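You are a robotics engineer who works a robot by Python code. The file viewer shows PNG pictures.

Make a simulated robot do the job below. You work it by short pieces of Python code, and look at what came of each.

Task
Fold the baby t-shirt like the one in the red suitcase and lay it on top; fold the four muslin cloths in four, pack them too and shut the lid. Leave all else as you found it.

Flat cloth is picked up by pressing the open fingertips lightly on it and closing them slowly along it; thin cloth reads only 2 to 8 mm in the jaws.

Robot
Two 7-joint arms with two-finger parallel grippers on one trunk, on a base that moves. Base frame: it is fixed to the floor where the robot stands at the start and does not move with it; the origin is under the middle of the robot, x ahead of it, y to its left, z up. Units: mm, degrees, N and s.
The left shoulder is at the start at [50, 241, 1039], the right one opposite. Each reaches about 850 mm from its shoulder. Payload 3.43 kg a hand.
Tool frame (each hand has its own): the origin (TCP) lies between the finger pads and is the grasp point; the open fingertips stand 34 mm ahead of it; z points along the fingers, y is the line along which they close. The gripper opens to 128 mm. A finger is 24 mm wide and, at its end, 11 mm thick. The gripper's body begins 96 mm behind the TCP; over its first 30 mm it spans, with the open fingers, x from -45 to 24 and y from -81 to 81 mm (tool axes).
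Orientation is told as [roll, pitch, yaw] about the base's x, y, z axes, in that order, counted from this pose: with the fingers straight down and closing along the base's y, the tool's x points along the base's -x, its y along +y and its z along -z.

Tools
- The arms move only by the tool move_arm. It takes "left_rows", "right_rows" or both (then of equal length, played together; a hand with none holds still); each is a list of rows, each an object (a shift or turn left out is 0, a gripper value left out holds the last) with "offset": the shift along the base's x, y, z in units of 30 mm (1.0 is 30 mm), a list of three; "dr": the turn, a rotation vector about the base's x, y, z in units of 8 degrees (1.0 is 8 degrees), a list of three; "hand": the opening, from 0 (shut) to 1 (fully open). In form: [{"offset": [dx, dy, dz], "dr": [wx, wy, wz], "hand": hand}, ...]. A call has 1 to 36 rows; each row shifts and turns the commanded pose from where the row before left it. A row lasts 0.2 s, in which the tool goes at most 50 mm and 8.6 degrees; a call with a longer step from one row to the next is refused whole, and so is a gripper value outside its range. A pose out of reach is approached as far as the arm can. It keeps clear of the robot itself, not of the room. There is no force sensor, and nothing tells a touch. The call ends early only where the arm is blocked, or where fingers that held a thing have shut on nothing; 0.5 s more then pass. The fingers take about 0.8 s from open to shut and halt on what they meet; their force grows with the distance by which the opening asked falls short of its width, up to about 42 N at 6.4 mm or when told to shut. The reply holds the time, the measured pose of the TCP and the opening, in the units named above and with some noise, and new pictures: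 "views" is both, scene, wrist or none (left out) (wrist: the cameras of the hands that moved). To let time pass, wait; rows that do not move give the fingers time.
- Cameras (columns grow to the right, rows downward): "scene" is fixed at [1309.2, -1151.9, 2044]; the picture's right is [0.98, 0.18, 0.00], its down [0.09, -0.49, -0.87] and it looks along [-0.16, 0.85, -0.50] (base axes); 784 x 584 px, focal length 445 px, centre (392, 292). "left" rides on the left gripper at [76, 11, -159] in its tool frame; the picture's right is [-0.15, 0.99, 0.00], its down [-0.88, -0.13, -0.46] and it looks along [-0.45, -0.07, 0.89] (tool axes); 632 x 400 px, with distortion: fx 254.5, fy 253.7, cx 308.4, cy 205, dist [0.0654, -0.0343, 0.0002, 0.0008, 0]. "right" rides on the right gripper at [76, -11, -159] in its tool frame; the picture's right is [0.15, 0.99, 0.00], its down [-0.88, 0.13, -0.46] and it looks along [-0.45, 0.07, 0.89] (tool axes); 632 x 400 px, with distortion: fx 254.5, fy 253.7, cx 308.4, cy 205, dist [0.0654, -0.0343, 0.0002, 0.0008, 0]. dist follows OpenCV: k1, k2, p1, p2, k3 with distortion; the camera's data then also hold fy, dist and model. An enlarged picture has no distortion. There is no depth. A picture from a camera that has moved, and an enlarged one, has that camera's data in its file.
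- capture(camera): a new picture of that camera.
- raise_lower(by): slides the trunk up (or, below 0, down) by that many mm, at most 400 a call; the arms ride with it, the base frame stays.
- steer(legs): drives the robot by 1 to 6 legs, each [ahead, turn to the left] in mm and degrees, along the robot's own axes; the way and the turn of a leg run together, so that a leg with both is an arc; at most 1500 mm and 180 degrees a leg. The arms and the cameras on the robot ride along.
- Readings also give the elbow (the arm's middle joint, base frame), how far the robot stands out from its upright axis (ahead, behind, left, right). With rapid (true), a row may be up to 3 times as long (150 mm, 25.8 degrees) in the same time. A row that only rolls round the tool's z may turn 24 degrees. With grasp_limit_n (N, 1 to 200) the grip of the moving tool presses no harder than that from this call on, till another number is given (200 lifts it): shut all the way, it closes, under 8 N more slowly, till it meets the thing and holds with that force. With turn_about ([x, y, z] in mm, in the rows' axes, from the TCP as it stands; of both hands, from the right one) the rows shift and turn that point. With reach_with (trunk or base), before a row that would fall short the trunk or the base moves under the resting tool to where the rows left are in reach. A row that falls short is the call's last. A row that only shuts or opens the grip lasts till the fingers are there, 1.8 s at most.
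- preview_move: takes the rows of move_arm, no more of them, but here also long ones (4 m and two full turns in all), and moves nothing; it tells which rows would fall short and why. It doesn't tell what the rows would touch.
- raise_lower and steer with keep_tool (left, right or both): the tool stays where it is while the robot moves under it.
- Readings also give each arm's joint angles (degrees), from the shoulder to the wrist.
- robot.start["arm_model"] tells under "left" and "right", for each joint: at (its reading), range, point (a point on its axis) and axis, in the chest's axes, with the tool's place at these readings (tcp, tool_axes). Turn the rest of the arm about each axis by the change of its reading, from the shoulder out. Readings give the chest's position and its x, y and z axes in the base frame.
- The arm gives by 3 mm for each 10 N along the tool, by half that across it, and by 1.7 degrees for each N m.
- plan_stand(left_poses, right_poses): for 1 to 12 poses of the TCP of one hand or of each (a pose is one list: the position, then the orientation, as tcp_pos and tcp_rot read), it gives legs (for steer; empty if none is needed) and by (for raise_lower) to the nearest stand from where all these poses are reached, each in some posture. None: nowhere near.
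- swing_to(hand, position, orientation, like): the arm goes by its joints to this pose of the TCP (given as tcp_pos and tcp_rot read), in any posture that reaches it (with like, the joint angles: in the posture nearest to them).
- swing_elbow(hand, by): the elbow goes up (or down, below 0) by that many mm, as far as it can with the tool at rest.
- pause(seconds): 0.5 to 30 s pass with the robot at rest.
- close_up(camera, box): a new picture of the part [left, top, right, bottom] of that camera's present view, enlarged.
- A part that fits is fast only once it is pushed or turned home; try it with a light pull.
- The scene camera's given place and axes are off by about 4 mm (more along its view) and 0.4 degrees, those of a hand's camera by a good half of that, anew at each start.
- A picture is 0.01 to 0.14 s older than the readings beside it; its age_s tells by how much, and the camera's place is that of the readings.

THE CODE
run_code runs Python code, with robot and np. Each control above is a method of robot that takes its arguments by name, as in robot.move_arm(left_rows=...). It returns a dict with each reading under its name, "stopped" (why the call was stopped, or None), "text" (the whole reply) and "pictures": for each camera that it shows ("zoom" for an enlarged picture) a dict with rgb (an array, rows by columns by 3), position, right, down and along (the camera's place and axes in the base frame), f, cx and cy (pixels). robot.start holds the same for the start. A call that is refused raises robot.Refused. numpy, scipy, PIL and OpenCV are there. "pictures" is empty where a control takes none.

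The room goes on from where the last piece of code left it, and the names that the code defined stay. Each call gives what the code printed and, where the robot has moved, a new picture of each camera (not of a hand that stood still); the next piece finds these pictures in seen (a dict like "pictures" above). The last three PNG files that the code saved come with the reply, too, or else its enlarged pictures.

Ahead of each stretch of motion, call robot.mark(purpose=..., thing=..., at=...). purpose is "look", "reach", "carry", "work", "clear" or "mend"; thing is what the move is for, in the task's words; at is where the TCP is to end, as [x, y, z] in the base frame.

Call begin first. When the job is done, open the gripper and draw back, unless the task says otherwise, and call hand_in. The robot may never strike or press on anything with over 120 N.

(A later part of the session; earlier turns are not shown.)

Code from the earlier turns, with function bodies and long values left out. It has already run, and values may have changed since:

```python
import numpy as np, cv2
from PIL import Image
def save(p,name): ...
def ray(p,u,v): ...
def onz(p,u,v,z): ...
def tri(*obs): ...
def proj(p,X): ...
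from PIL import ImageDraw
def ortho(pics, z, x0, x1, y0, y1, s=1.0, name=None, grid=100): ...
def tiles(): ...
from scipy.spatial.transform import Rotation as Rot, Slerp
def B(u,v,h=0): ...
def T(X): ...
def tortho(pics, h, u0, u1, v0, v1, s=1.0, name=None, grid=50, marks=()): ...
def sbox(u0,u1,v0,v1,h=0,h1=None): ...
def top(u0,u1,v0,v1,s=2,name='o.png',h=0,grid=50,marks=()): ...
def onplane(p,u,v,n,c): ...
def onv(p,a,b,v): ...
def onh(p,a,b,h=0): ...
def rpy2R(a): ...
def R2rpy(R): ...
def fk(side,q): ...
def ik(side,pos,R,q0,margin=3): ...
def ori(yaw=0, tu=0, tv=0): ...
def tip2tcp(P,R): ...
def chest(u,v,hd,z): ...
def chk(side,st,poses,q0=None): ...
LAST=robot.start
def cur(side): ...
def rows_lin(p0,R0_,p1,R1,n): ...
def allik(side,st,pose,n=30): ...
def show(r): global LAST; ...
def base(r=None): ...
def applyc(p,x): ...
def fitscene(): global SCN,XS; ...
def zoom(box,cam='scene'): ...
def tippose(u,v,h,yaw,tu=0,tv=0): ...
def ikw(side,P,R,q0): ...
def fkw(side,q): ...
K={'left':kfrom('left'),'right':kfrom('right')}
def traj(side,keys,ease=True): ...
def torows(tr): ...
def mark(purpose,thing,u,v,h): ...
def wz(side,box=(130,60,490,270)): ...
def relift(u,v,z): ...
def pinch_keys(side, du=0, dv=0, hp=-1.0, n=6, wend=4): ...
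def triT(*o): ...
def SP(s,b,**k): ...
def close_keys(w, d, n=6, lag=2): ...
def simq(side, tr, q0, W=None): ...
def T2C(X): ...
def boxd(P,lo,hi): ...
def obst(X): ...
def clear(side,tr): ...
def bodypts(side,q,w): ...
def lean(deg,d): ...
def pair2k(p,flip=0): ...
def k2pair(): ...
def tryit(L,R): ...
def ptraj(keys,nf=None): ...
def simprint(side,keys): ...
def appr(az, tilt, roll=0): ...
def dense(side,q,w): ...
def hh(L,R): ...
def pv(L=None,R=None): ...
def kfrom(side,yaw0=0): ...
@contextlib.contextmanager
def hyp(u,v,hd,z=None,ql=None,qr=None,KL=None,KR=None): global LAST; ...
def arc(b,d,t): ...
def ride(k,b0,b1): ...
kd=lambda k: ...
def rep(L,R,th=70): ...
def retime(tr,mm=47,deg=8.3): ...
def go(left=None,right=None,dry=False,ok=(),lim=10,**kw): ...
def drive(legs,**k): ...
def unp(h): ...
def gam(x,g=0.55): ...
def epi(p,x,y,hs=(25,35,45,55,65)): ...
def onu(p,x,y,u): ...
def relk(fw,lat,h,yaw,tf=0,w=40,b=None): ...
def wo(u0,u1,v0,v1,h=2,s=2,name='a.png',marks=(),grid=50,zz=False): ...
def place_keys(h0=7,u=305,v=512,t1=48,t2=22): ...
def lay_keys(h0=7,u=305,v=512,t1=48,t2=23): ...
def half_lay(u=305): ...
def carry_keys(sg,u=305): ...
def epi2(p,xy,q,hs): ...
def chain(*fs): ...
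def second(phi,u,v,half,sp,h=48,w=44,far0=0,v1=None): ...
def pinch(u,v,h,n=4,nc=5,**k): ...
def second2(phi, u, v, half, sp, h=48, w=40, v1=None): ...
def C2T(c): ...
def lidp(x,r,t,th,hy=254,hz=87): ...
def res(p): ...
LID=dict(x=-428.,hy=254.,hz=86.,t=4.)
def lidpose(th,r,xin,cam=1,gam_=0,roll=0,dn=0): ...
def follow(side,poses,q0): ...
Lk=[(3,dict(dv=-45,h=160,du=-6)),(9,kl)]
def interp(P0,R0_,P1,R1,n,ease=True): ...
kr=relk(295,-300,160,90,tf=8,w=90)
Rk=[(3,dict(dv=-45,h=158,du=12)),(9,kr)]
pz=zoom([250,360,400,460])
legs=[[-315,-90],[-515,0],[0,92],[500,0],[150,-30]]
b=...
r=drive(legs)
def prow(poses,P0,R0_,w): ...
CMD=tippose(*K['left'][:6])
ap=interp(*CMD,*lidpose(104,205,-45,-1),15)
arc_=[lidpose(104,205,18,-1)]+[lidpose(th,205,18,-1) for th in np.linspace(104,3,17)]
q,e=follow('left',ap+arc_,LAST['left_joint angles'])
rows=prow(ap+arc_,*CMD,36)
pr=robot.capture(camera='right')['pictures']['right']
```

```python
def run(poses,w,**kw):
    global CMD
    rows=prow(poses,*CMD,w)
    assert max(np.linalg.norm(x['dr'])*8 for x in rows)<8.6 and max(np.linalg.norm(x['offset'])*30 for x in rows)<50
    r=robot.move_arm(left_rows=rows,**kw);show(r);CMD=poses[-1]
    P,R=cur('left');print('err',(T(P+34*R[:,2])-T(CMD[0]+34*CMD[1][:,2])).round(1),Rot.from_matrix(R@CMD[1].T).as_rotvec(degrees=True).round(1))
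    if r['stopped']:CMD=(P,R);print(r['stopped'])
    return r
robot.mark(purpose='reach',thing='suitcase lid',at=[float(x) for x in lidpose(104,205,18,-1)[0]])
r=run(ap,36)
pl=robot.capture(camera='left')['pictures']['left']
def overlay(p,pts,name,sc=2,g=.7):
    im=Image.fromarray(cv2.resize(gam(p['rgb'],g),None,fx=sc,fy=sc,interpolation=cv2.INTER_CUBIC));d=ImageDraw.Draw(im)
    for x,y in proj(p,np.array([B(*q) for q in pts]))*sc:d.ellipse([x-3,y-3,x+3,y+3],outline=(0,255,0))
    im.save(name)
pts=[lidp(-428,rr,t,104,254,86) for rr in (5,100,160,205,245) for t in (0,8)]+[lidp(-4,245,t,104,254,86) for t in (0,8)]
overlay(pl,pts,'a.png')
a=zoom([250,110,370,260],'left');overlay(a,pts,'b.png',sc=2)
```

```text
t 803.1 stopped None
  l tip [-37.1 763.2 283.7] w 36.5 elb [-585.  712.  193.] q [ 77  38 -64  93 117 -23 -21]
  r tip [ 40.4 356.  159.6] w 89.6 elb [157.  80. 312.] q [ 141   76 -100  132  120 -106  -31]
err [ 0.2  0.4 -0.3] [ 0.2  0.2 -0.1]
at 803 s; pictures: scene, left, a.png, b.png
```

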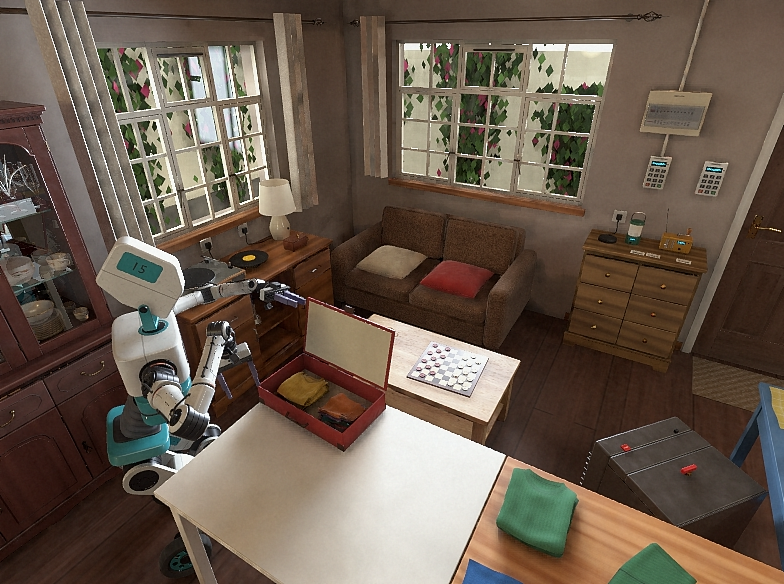

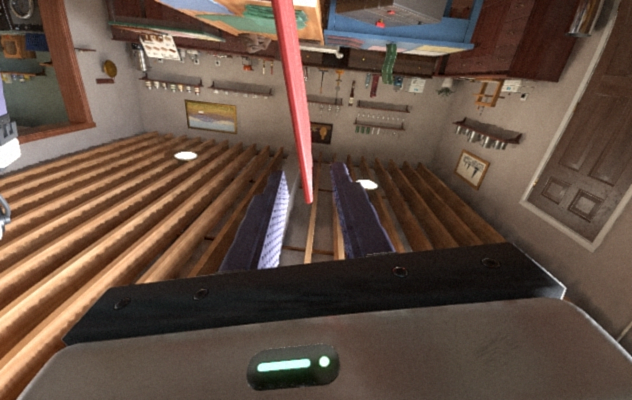

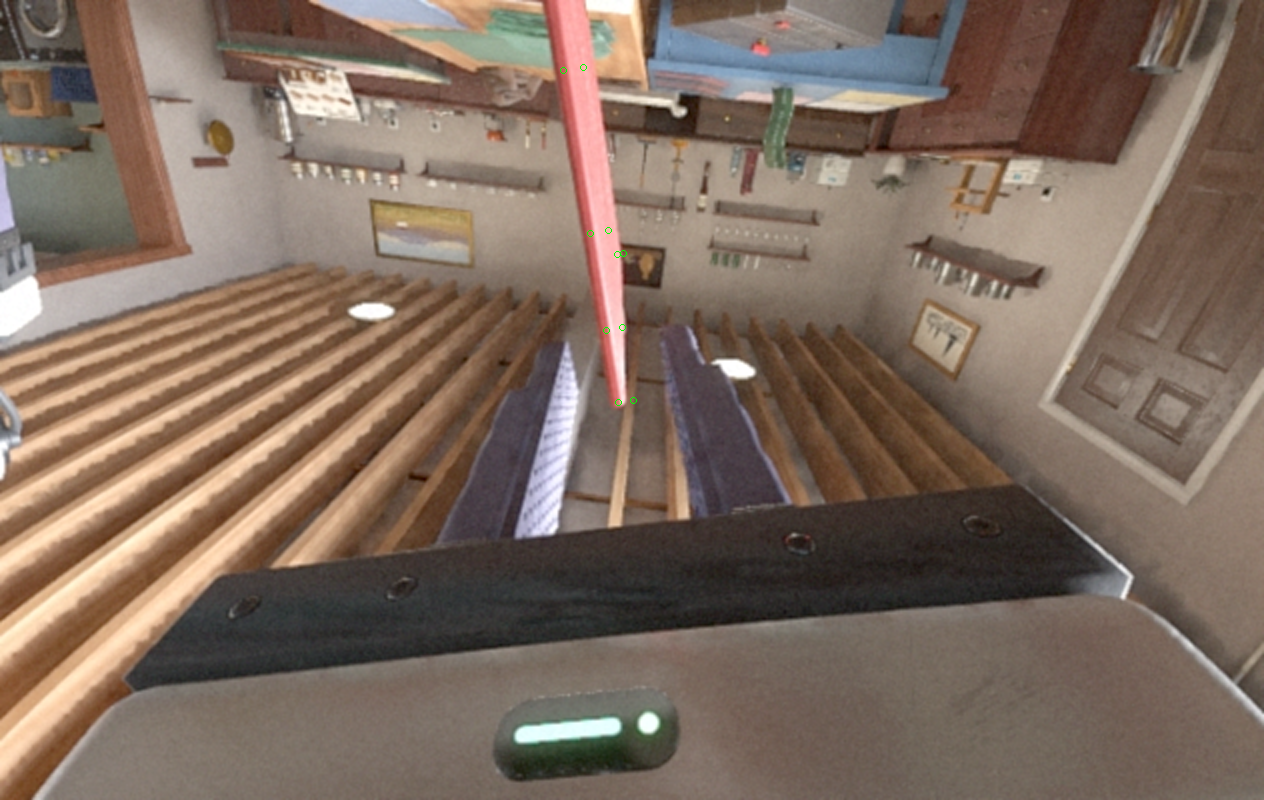

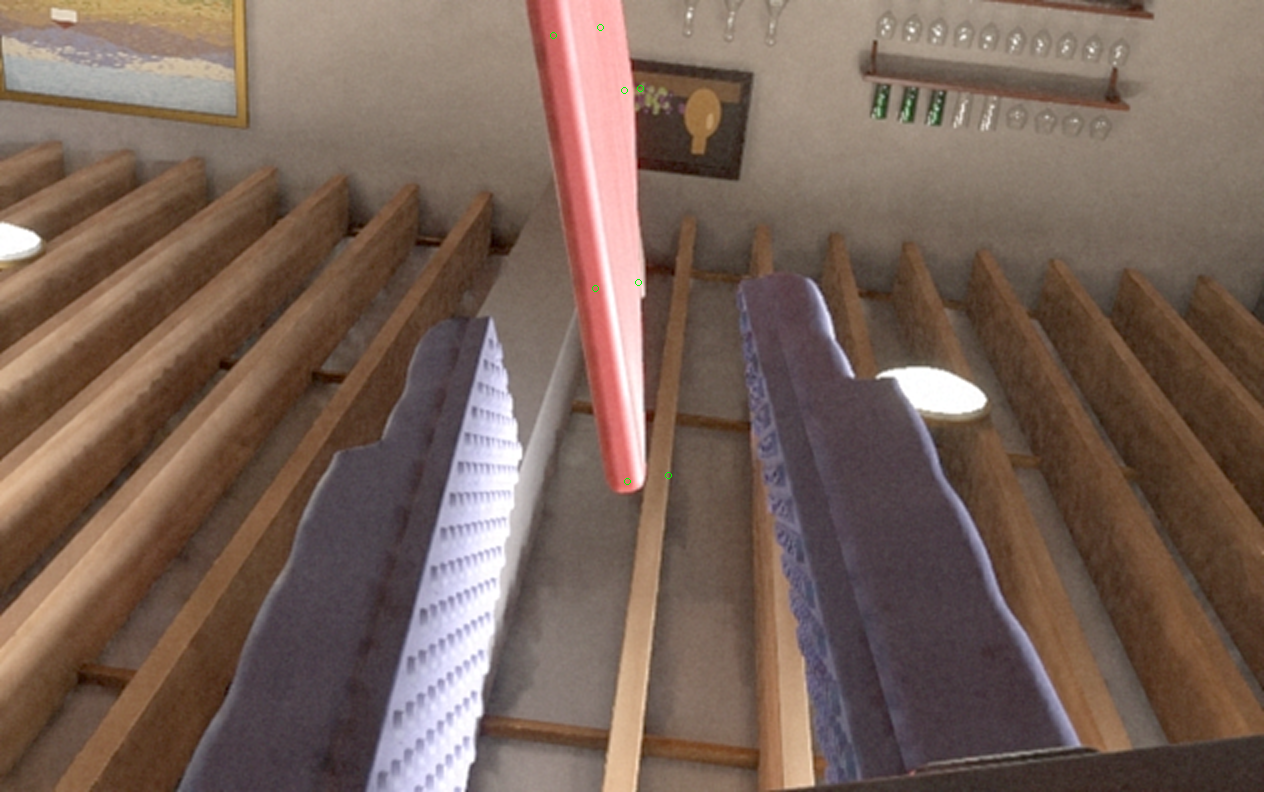

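```python
LID.update(hy=249.,hz=85.,t=3.8)
ins=interp(*CMD,*lidpose(104,214,15,-1),5)
r=run(ins,[34,31,27,23,20])
pz=zoom([270,275,350,335]);Image.fromarray(gam(pz['rgb'],.7)).save('a.png')
a=zoom([260,130,360,230],'left');Image.fromarray(gam(a['rgb'],.7)).save('b.png')
s=np.linspace(0,1,23)[1:];s=.25*s+.75*s*s*(3-2*s)
down=[lidpose(104+(6.0-104)*x,214,15,-1) for x in s]
print(robot.preview_move(left_rows=prow(down,*CMD,20))['text'])
q,e=follow('left',down,LAST['left_joint angles']);print(q[::4].round())
```

```text
t 804.4 stopped None
  l tip [ 22.9 755.8 291.5] w 20.3 elb [-530.  715.  209.] q [ 82  28 -69  84 114 -20 -18]
  r tip [ 40.5 356.  159.5] w 89.6 elb [157.  80. 311.] q [ 141   76 -100  132  120 -106  -31]
err [ 0.5 -0.3 -0.3] [0.2 0.2 0.1]
every row is in reach
[[ 82.  29. -69.  86. 113. -19. -18.]
 [ 96.  32. -88.  96.  95.  -5.  -1.]
 [ 80.  29. -71. 111.  42. -23.  20.]
 [ 72.  25. -73. 122.  16. -33.  12.]
 [ 64.  22. -82. 125.  -5. -36.   1.]
 [ 59.  22. -88. 122. -19. -35.  -5.]]
at 804 s; pictures: scene, left, a.png, b.png
```

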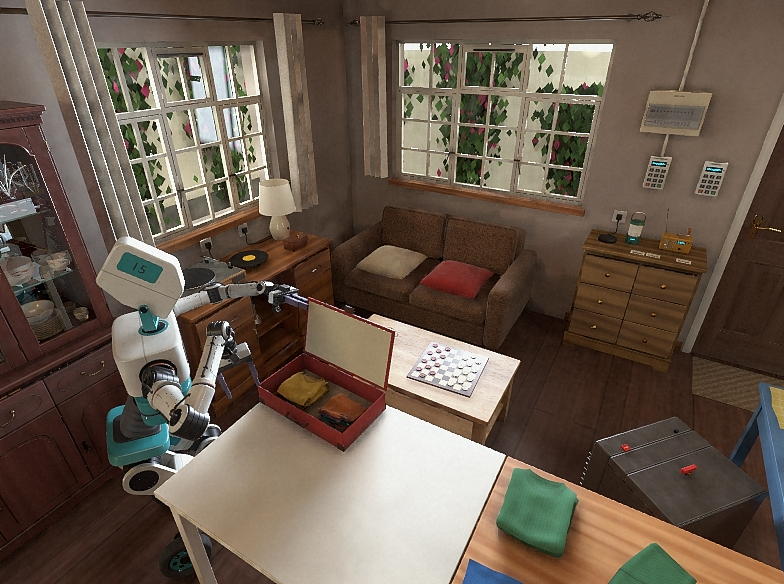

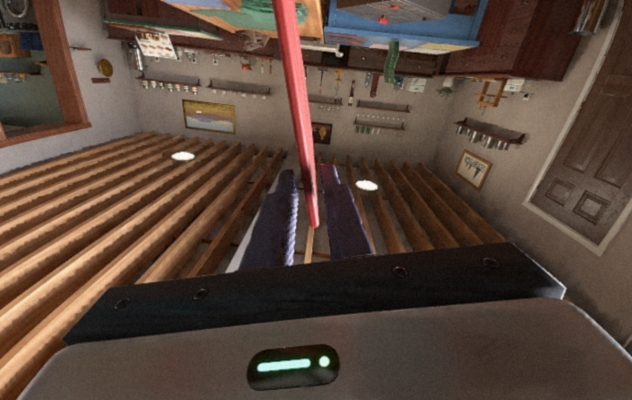

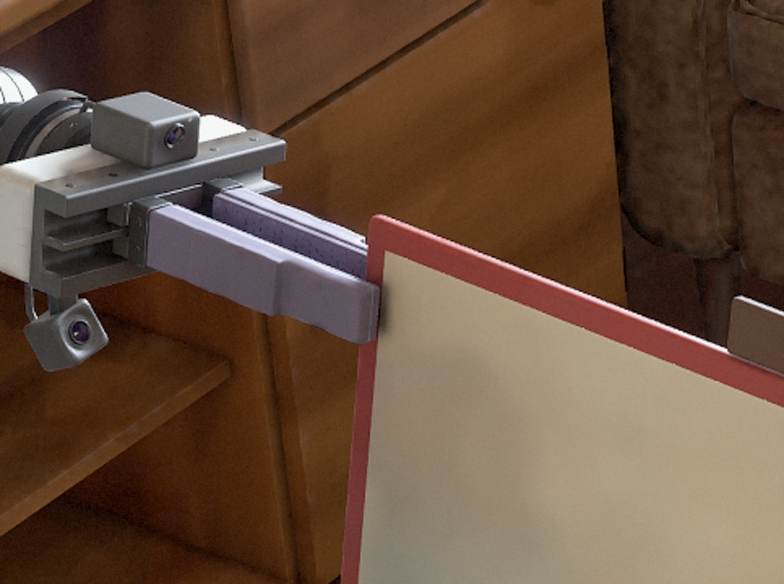

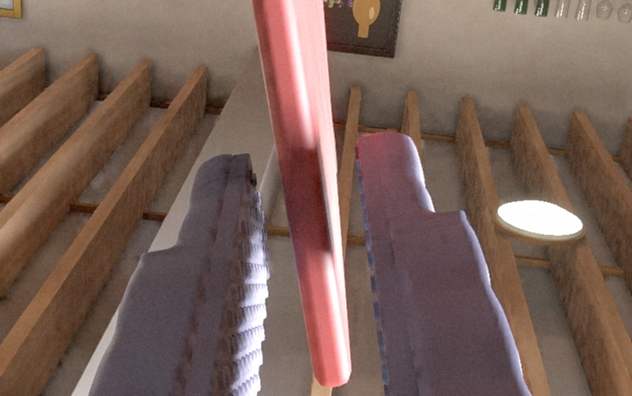

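```python
s=np.linspace(0,1,25)[1:];s=.25*s+.75*s*s*(3-2*s)
down=[lidpose(104+(6.2-104)*x,214,np.interp(x,[0,.05,.8,1],[15,18,18,15]),-1) for x in s]
robot.mark(purpose='work',thing='suitcase lid',at=[float(x) for x in down[-1][0]])
r=run(down,20)
pz=zoom([225,345,305,405]);Image.fromarray(gam(pz['rgb'],.7)).save('a.png')
a=zoom([240,110,380,230],'left');Image.fromarray(gam(a['rgb'],.7)).save('b.png')
```

```text
t 809.7 stopped None
  l tip [  6.6 488.9 111.4] w 20.6 elb [-396.  659.  334.] q [ 110    0 -134  122  145   65 -120]
  r tip [ 40.4 355.9 159.6] w 89.6 elb [157.  80. 312.] q [ 141   76 -100  132  120 -106  -31]
err [ 0.6  0.1 -0.5] [0.2 0.1 0.1]
at 810 s; pictures: scene, left, a.png, b.png
```

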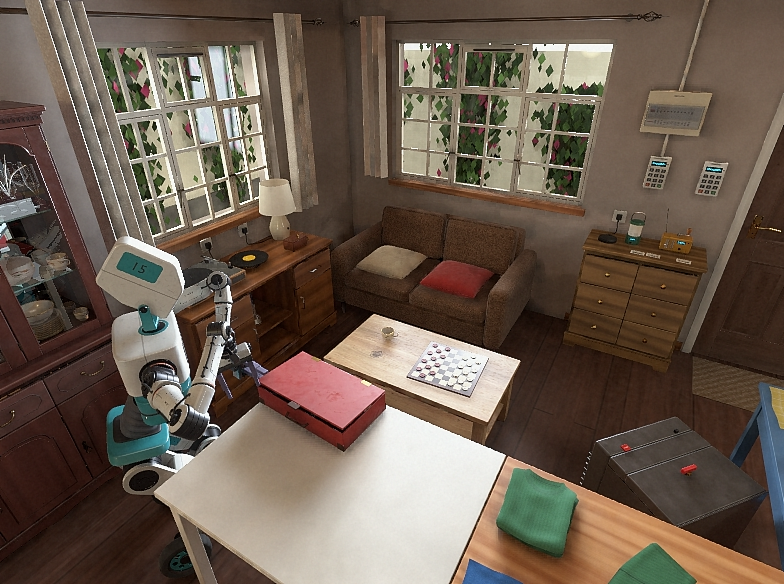

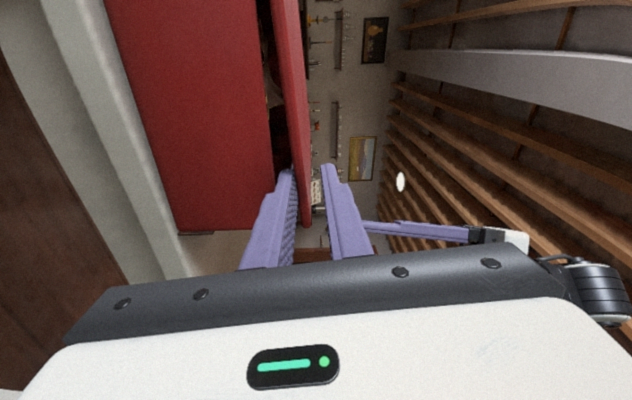

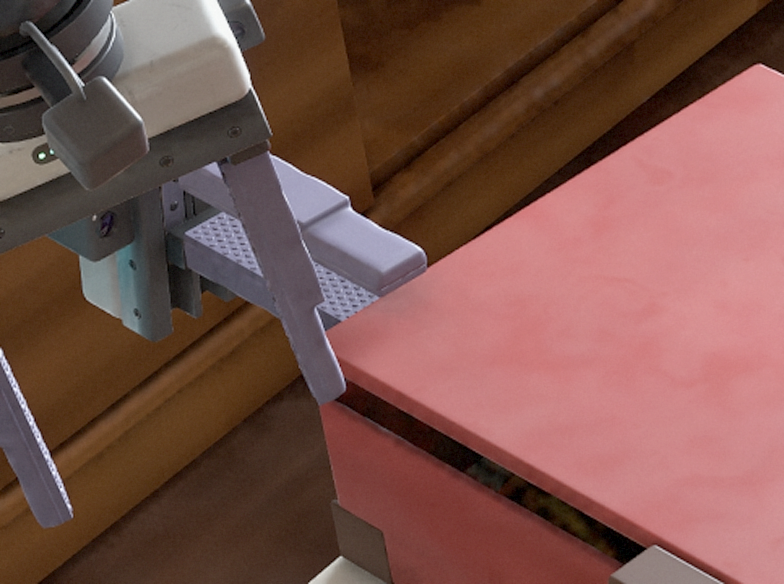

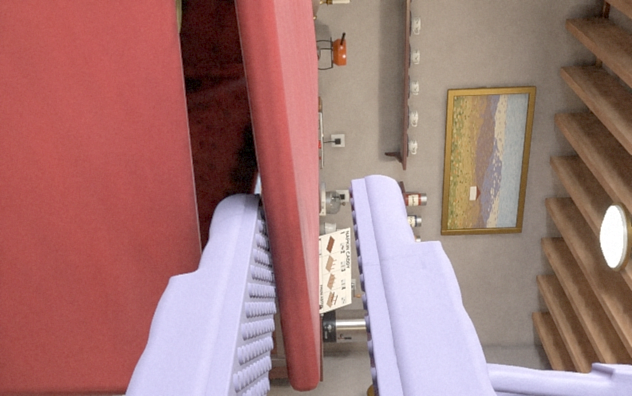

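```python
out=[lidpose(5.8,214,14,-1),lidpose(5.6,214,6,-1),lidpose(5.6,214,-12,-1),lidpose(5.8,214,-34,-1),lidpose(7.5,210,-56,-1),lidpose(11,204,-74,-1),lidpose(14,198,-86,-1),lidpose(16,194,-92,-1)]
print(robot.preview_move(left_rows=prow(out,*CMD,20))['text'])
robot.mark(purpose='clear',thing='suitcase lid',at=[float(x) for x in out[-1][0]])
r=run(out,[20,20,20,20,20,45,70,90])
pz=zoom([250,340,400,460]);Image.fromarray(gam(pz['rgb'],.7)).save('a.png')
a=zoom([170,20,380,230],'left');Image.fromarray(gam(a['rgb'],.7)).save('b.png')
pr=robot.capture(camera='right')['pictures']['right'];tortho(pr,92,-80,260,400,740,2.2,'c.png',marks=[C2T([-426,0,0]),C2T([-426,246,0])])
```

```text
every row is in reach
t 811.9 stopped None
  l tip [-98.6 521.7 141.7] w 90.5 elb [-561.  712.  295.] q [ 104   33 -130  140  134   50 -124]
  r tip [ 40.6 355.8 159.5] w 89.6 elb [157.  80. 311.] q [ 141   76 -100  132  120 -106  -31]
err [ 0.6 -0.5 -0.4] [-0.1  0.2 -0.3]
at 812 s; pictures: scene, left, a.png, b.png, c.png
```

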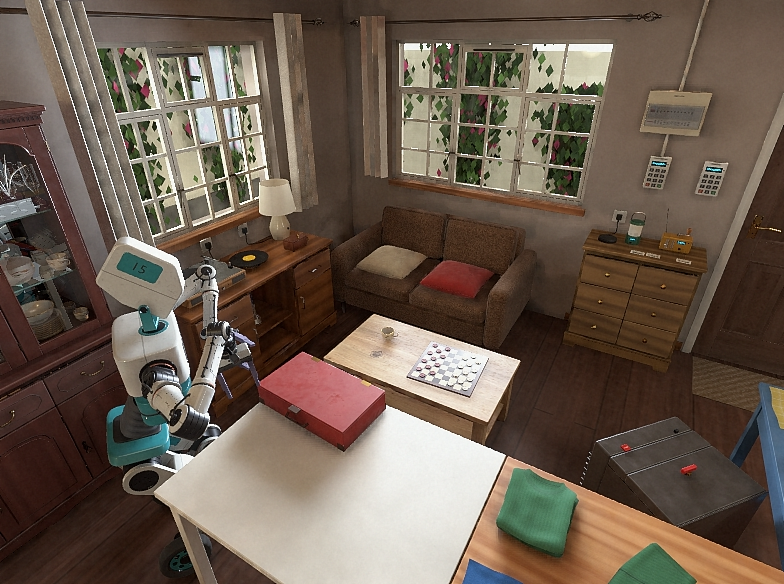

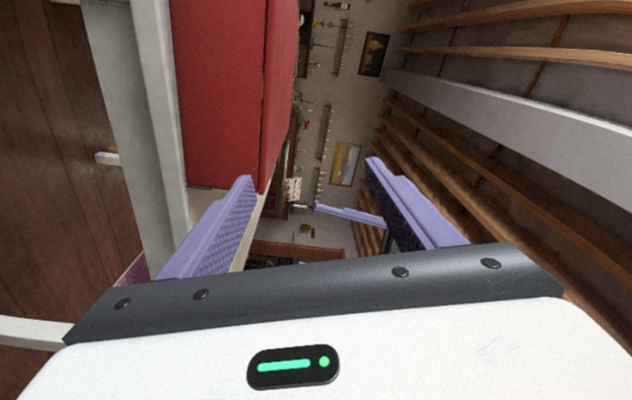

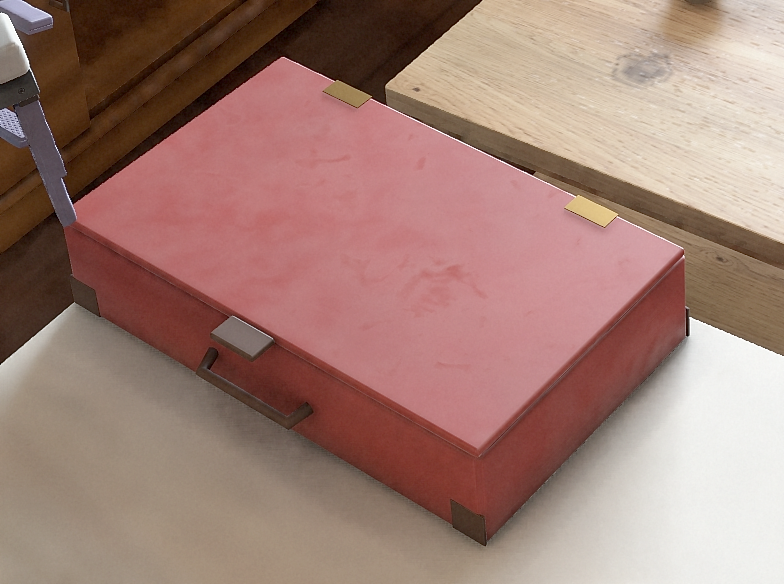

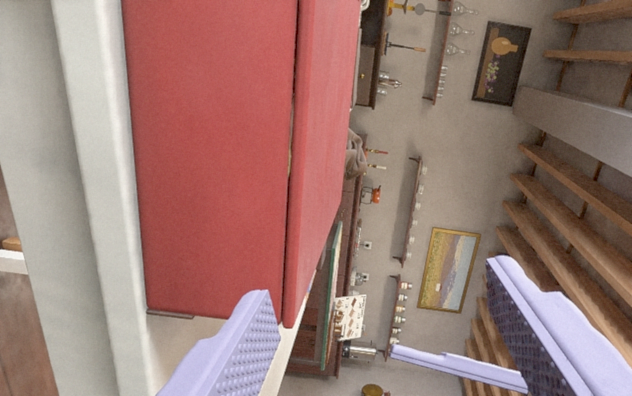

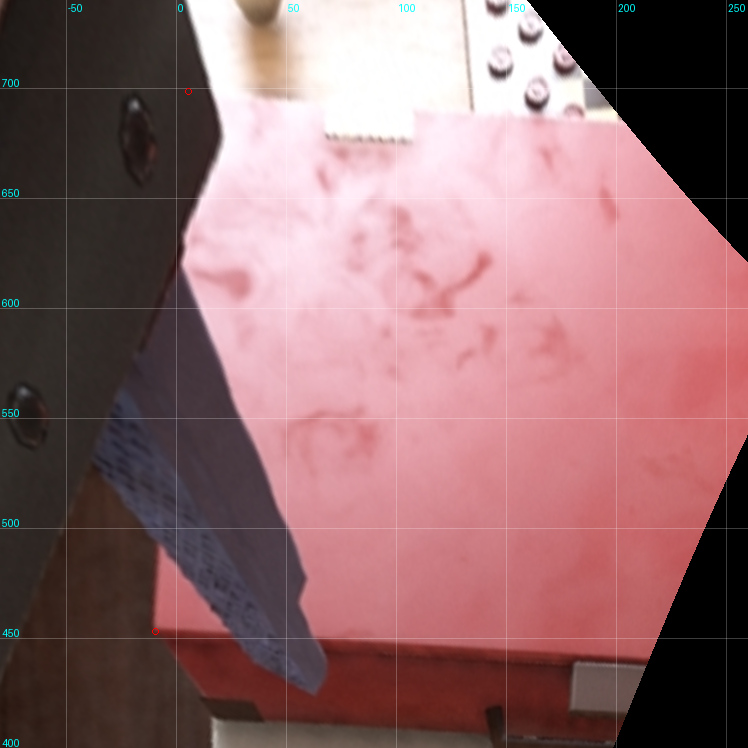

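```python
a=zoom([215,0,315,100],'left');b=zoom([215,100,315,200],'left');Image.fromarray(np.hstack([gam(a['rgb'],.7),gam(b['rgb'],.7)])).save('b.png')
pz=zoom([325,385,395,455]);Image.fromarray(gam(pz['rgb'],.6)).save('c.png')
s0=robot.start['pictures']['scene']['rgb'];s1=robot.capture(camera='scene')['pictures']['scene']['rgb']
Image.fromarray(np.hstack([s0,s1])).save('a.png')
```

```text
at 812 s; pictures: b.png, c.png, a.png
```

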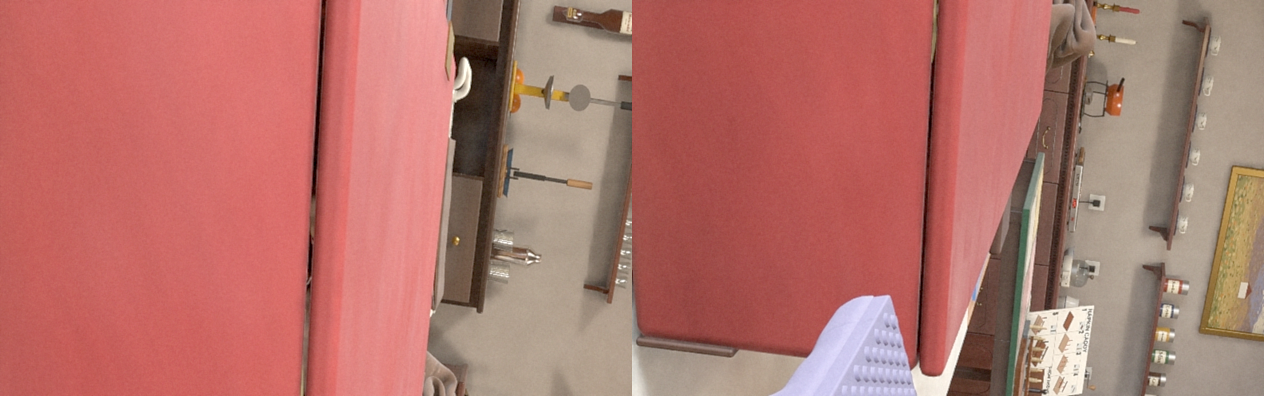

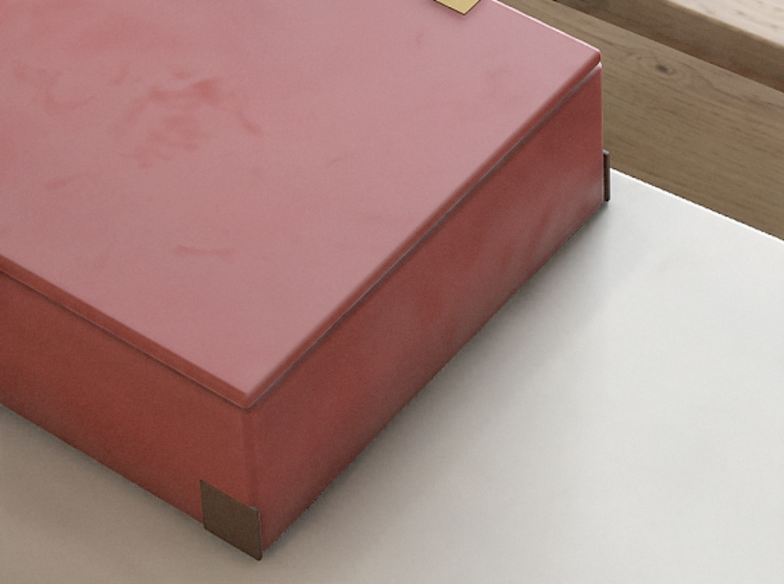

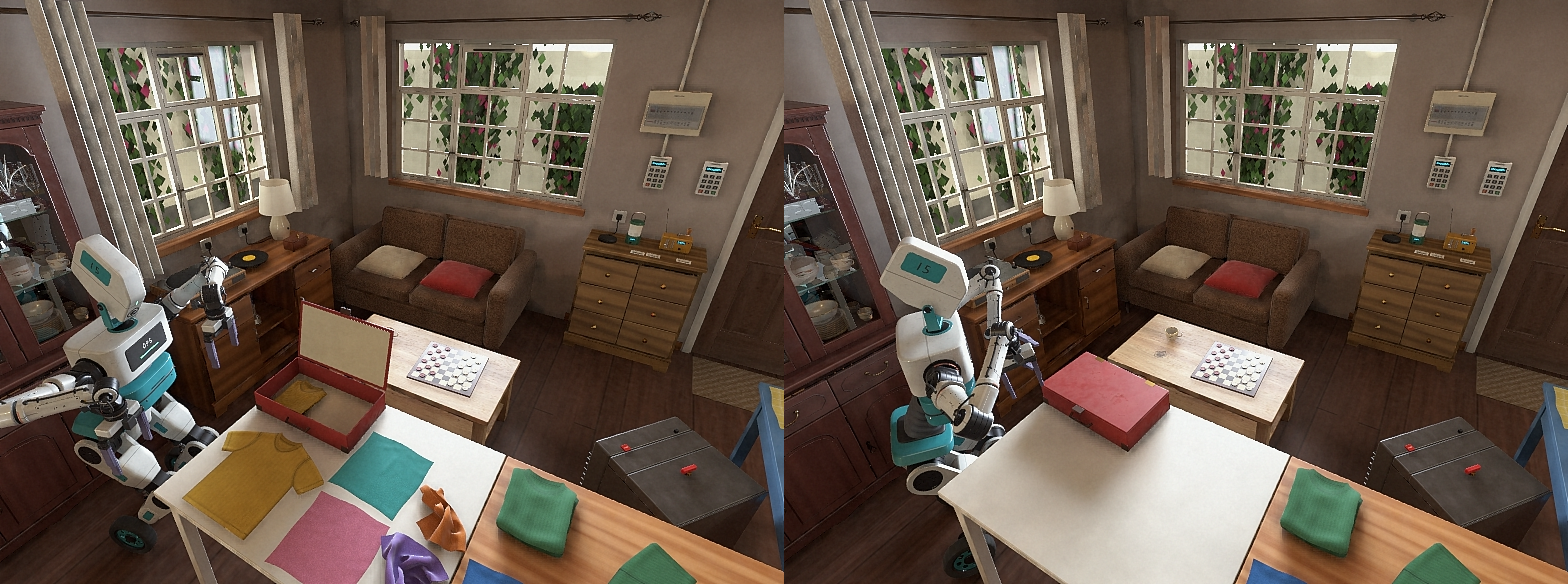

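Request:
hand_in()

```text
Handed in.
```

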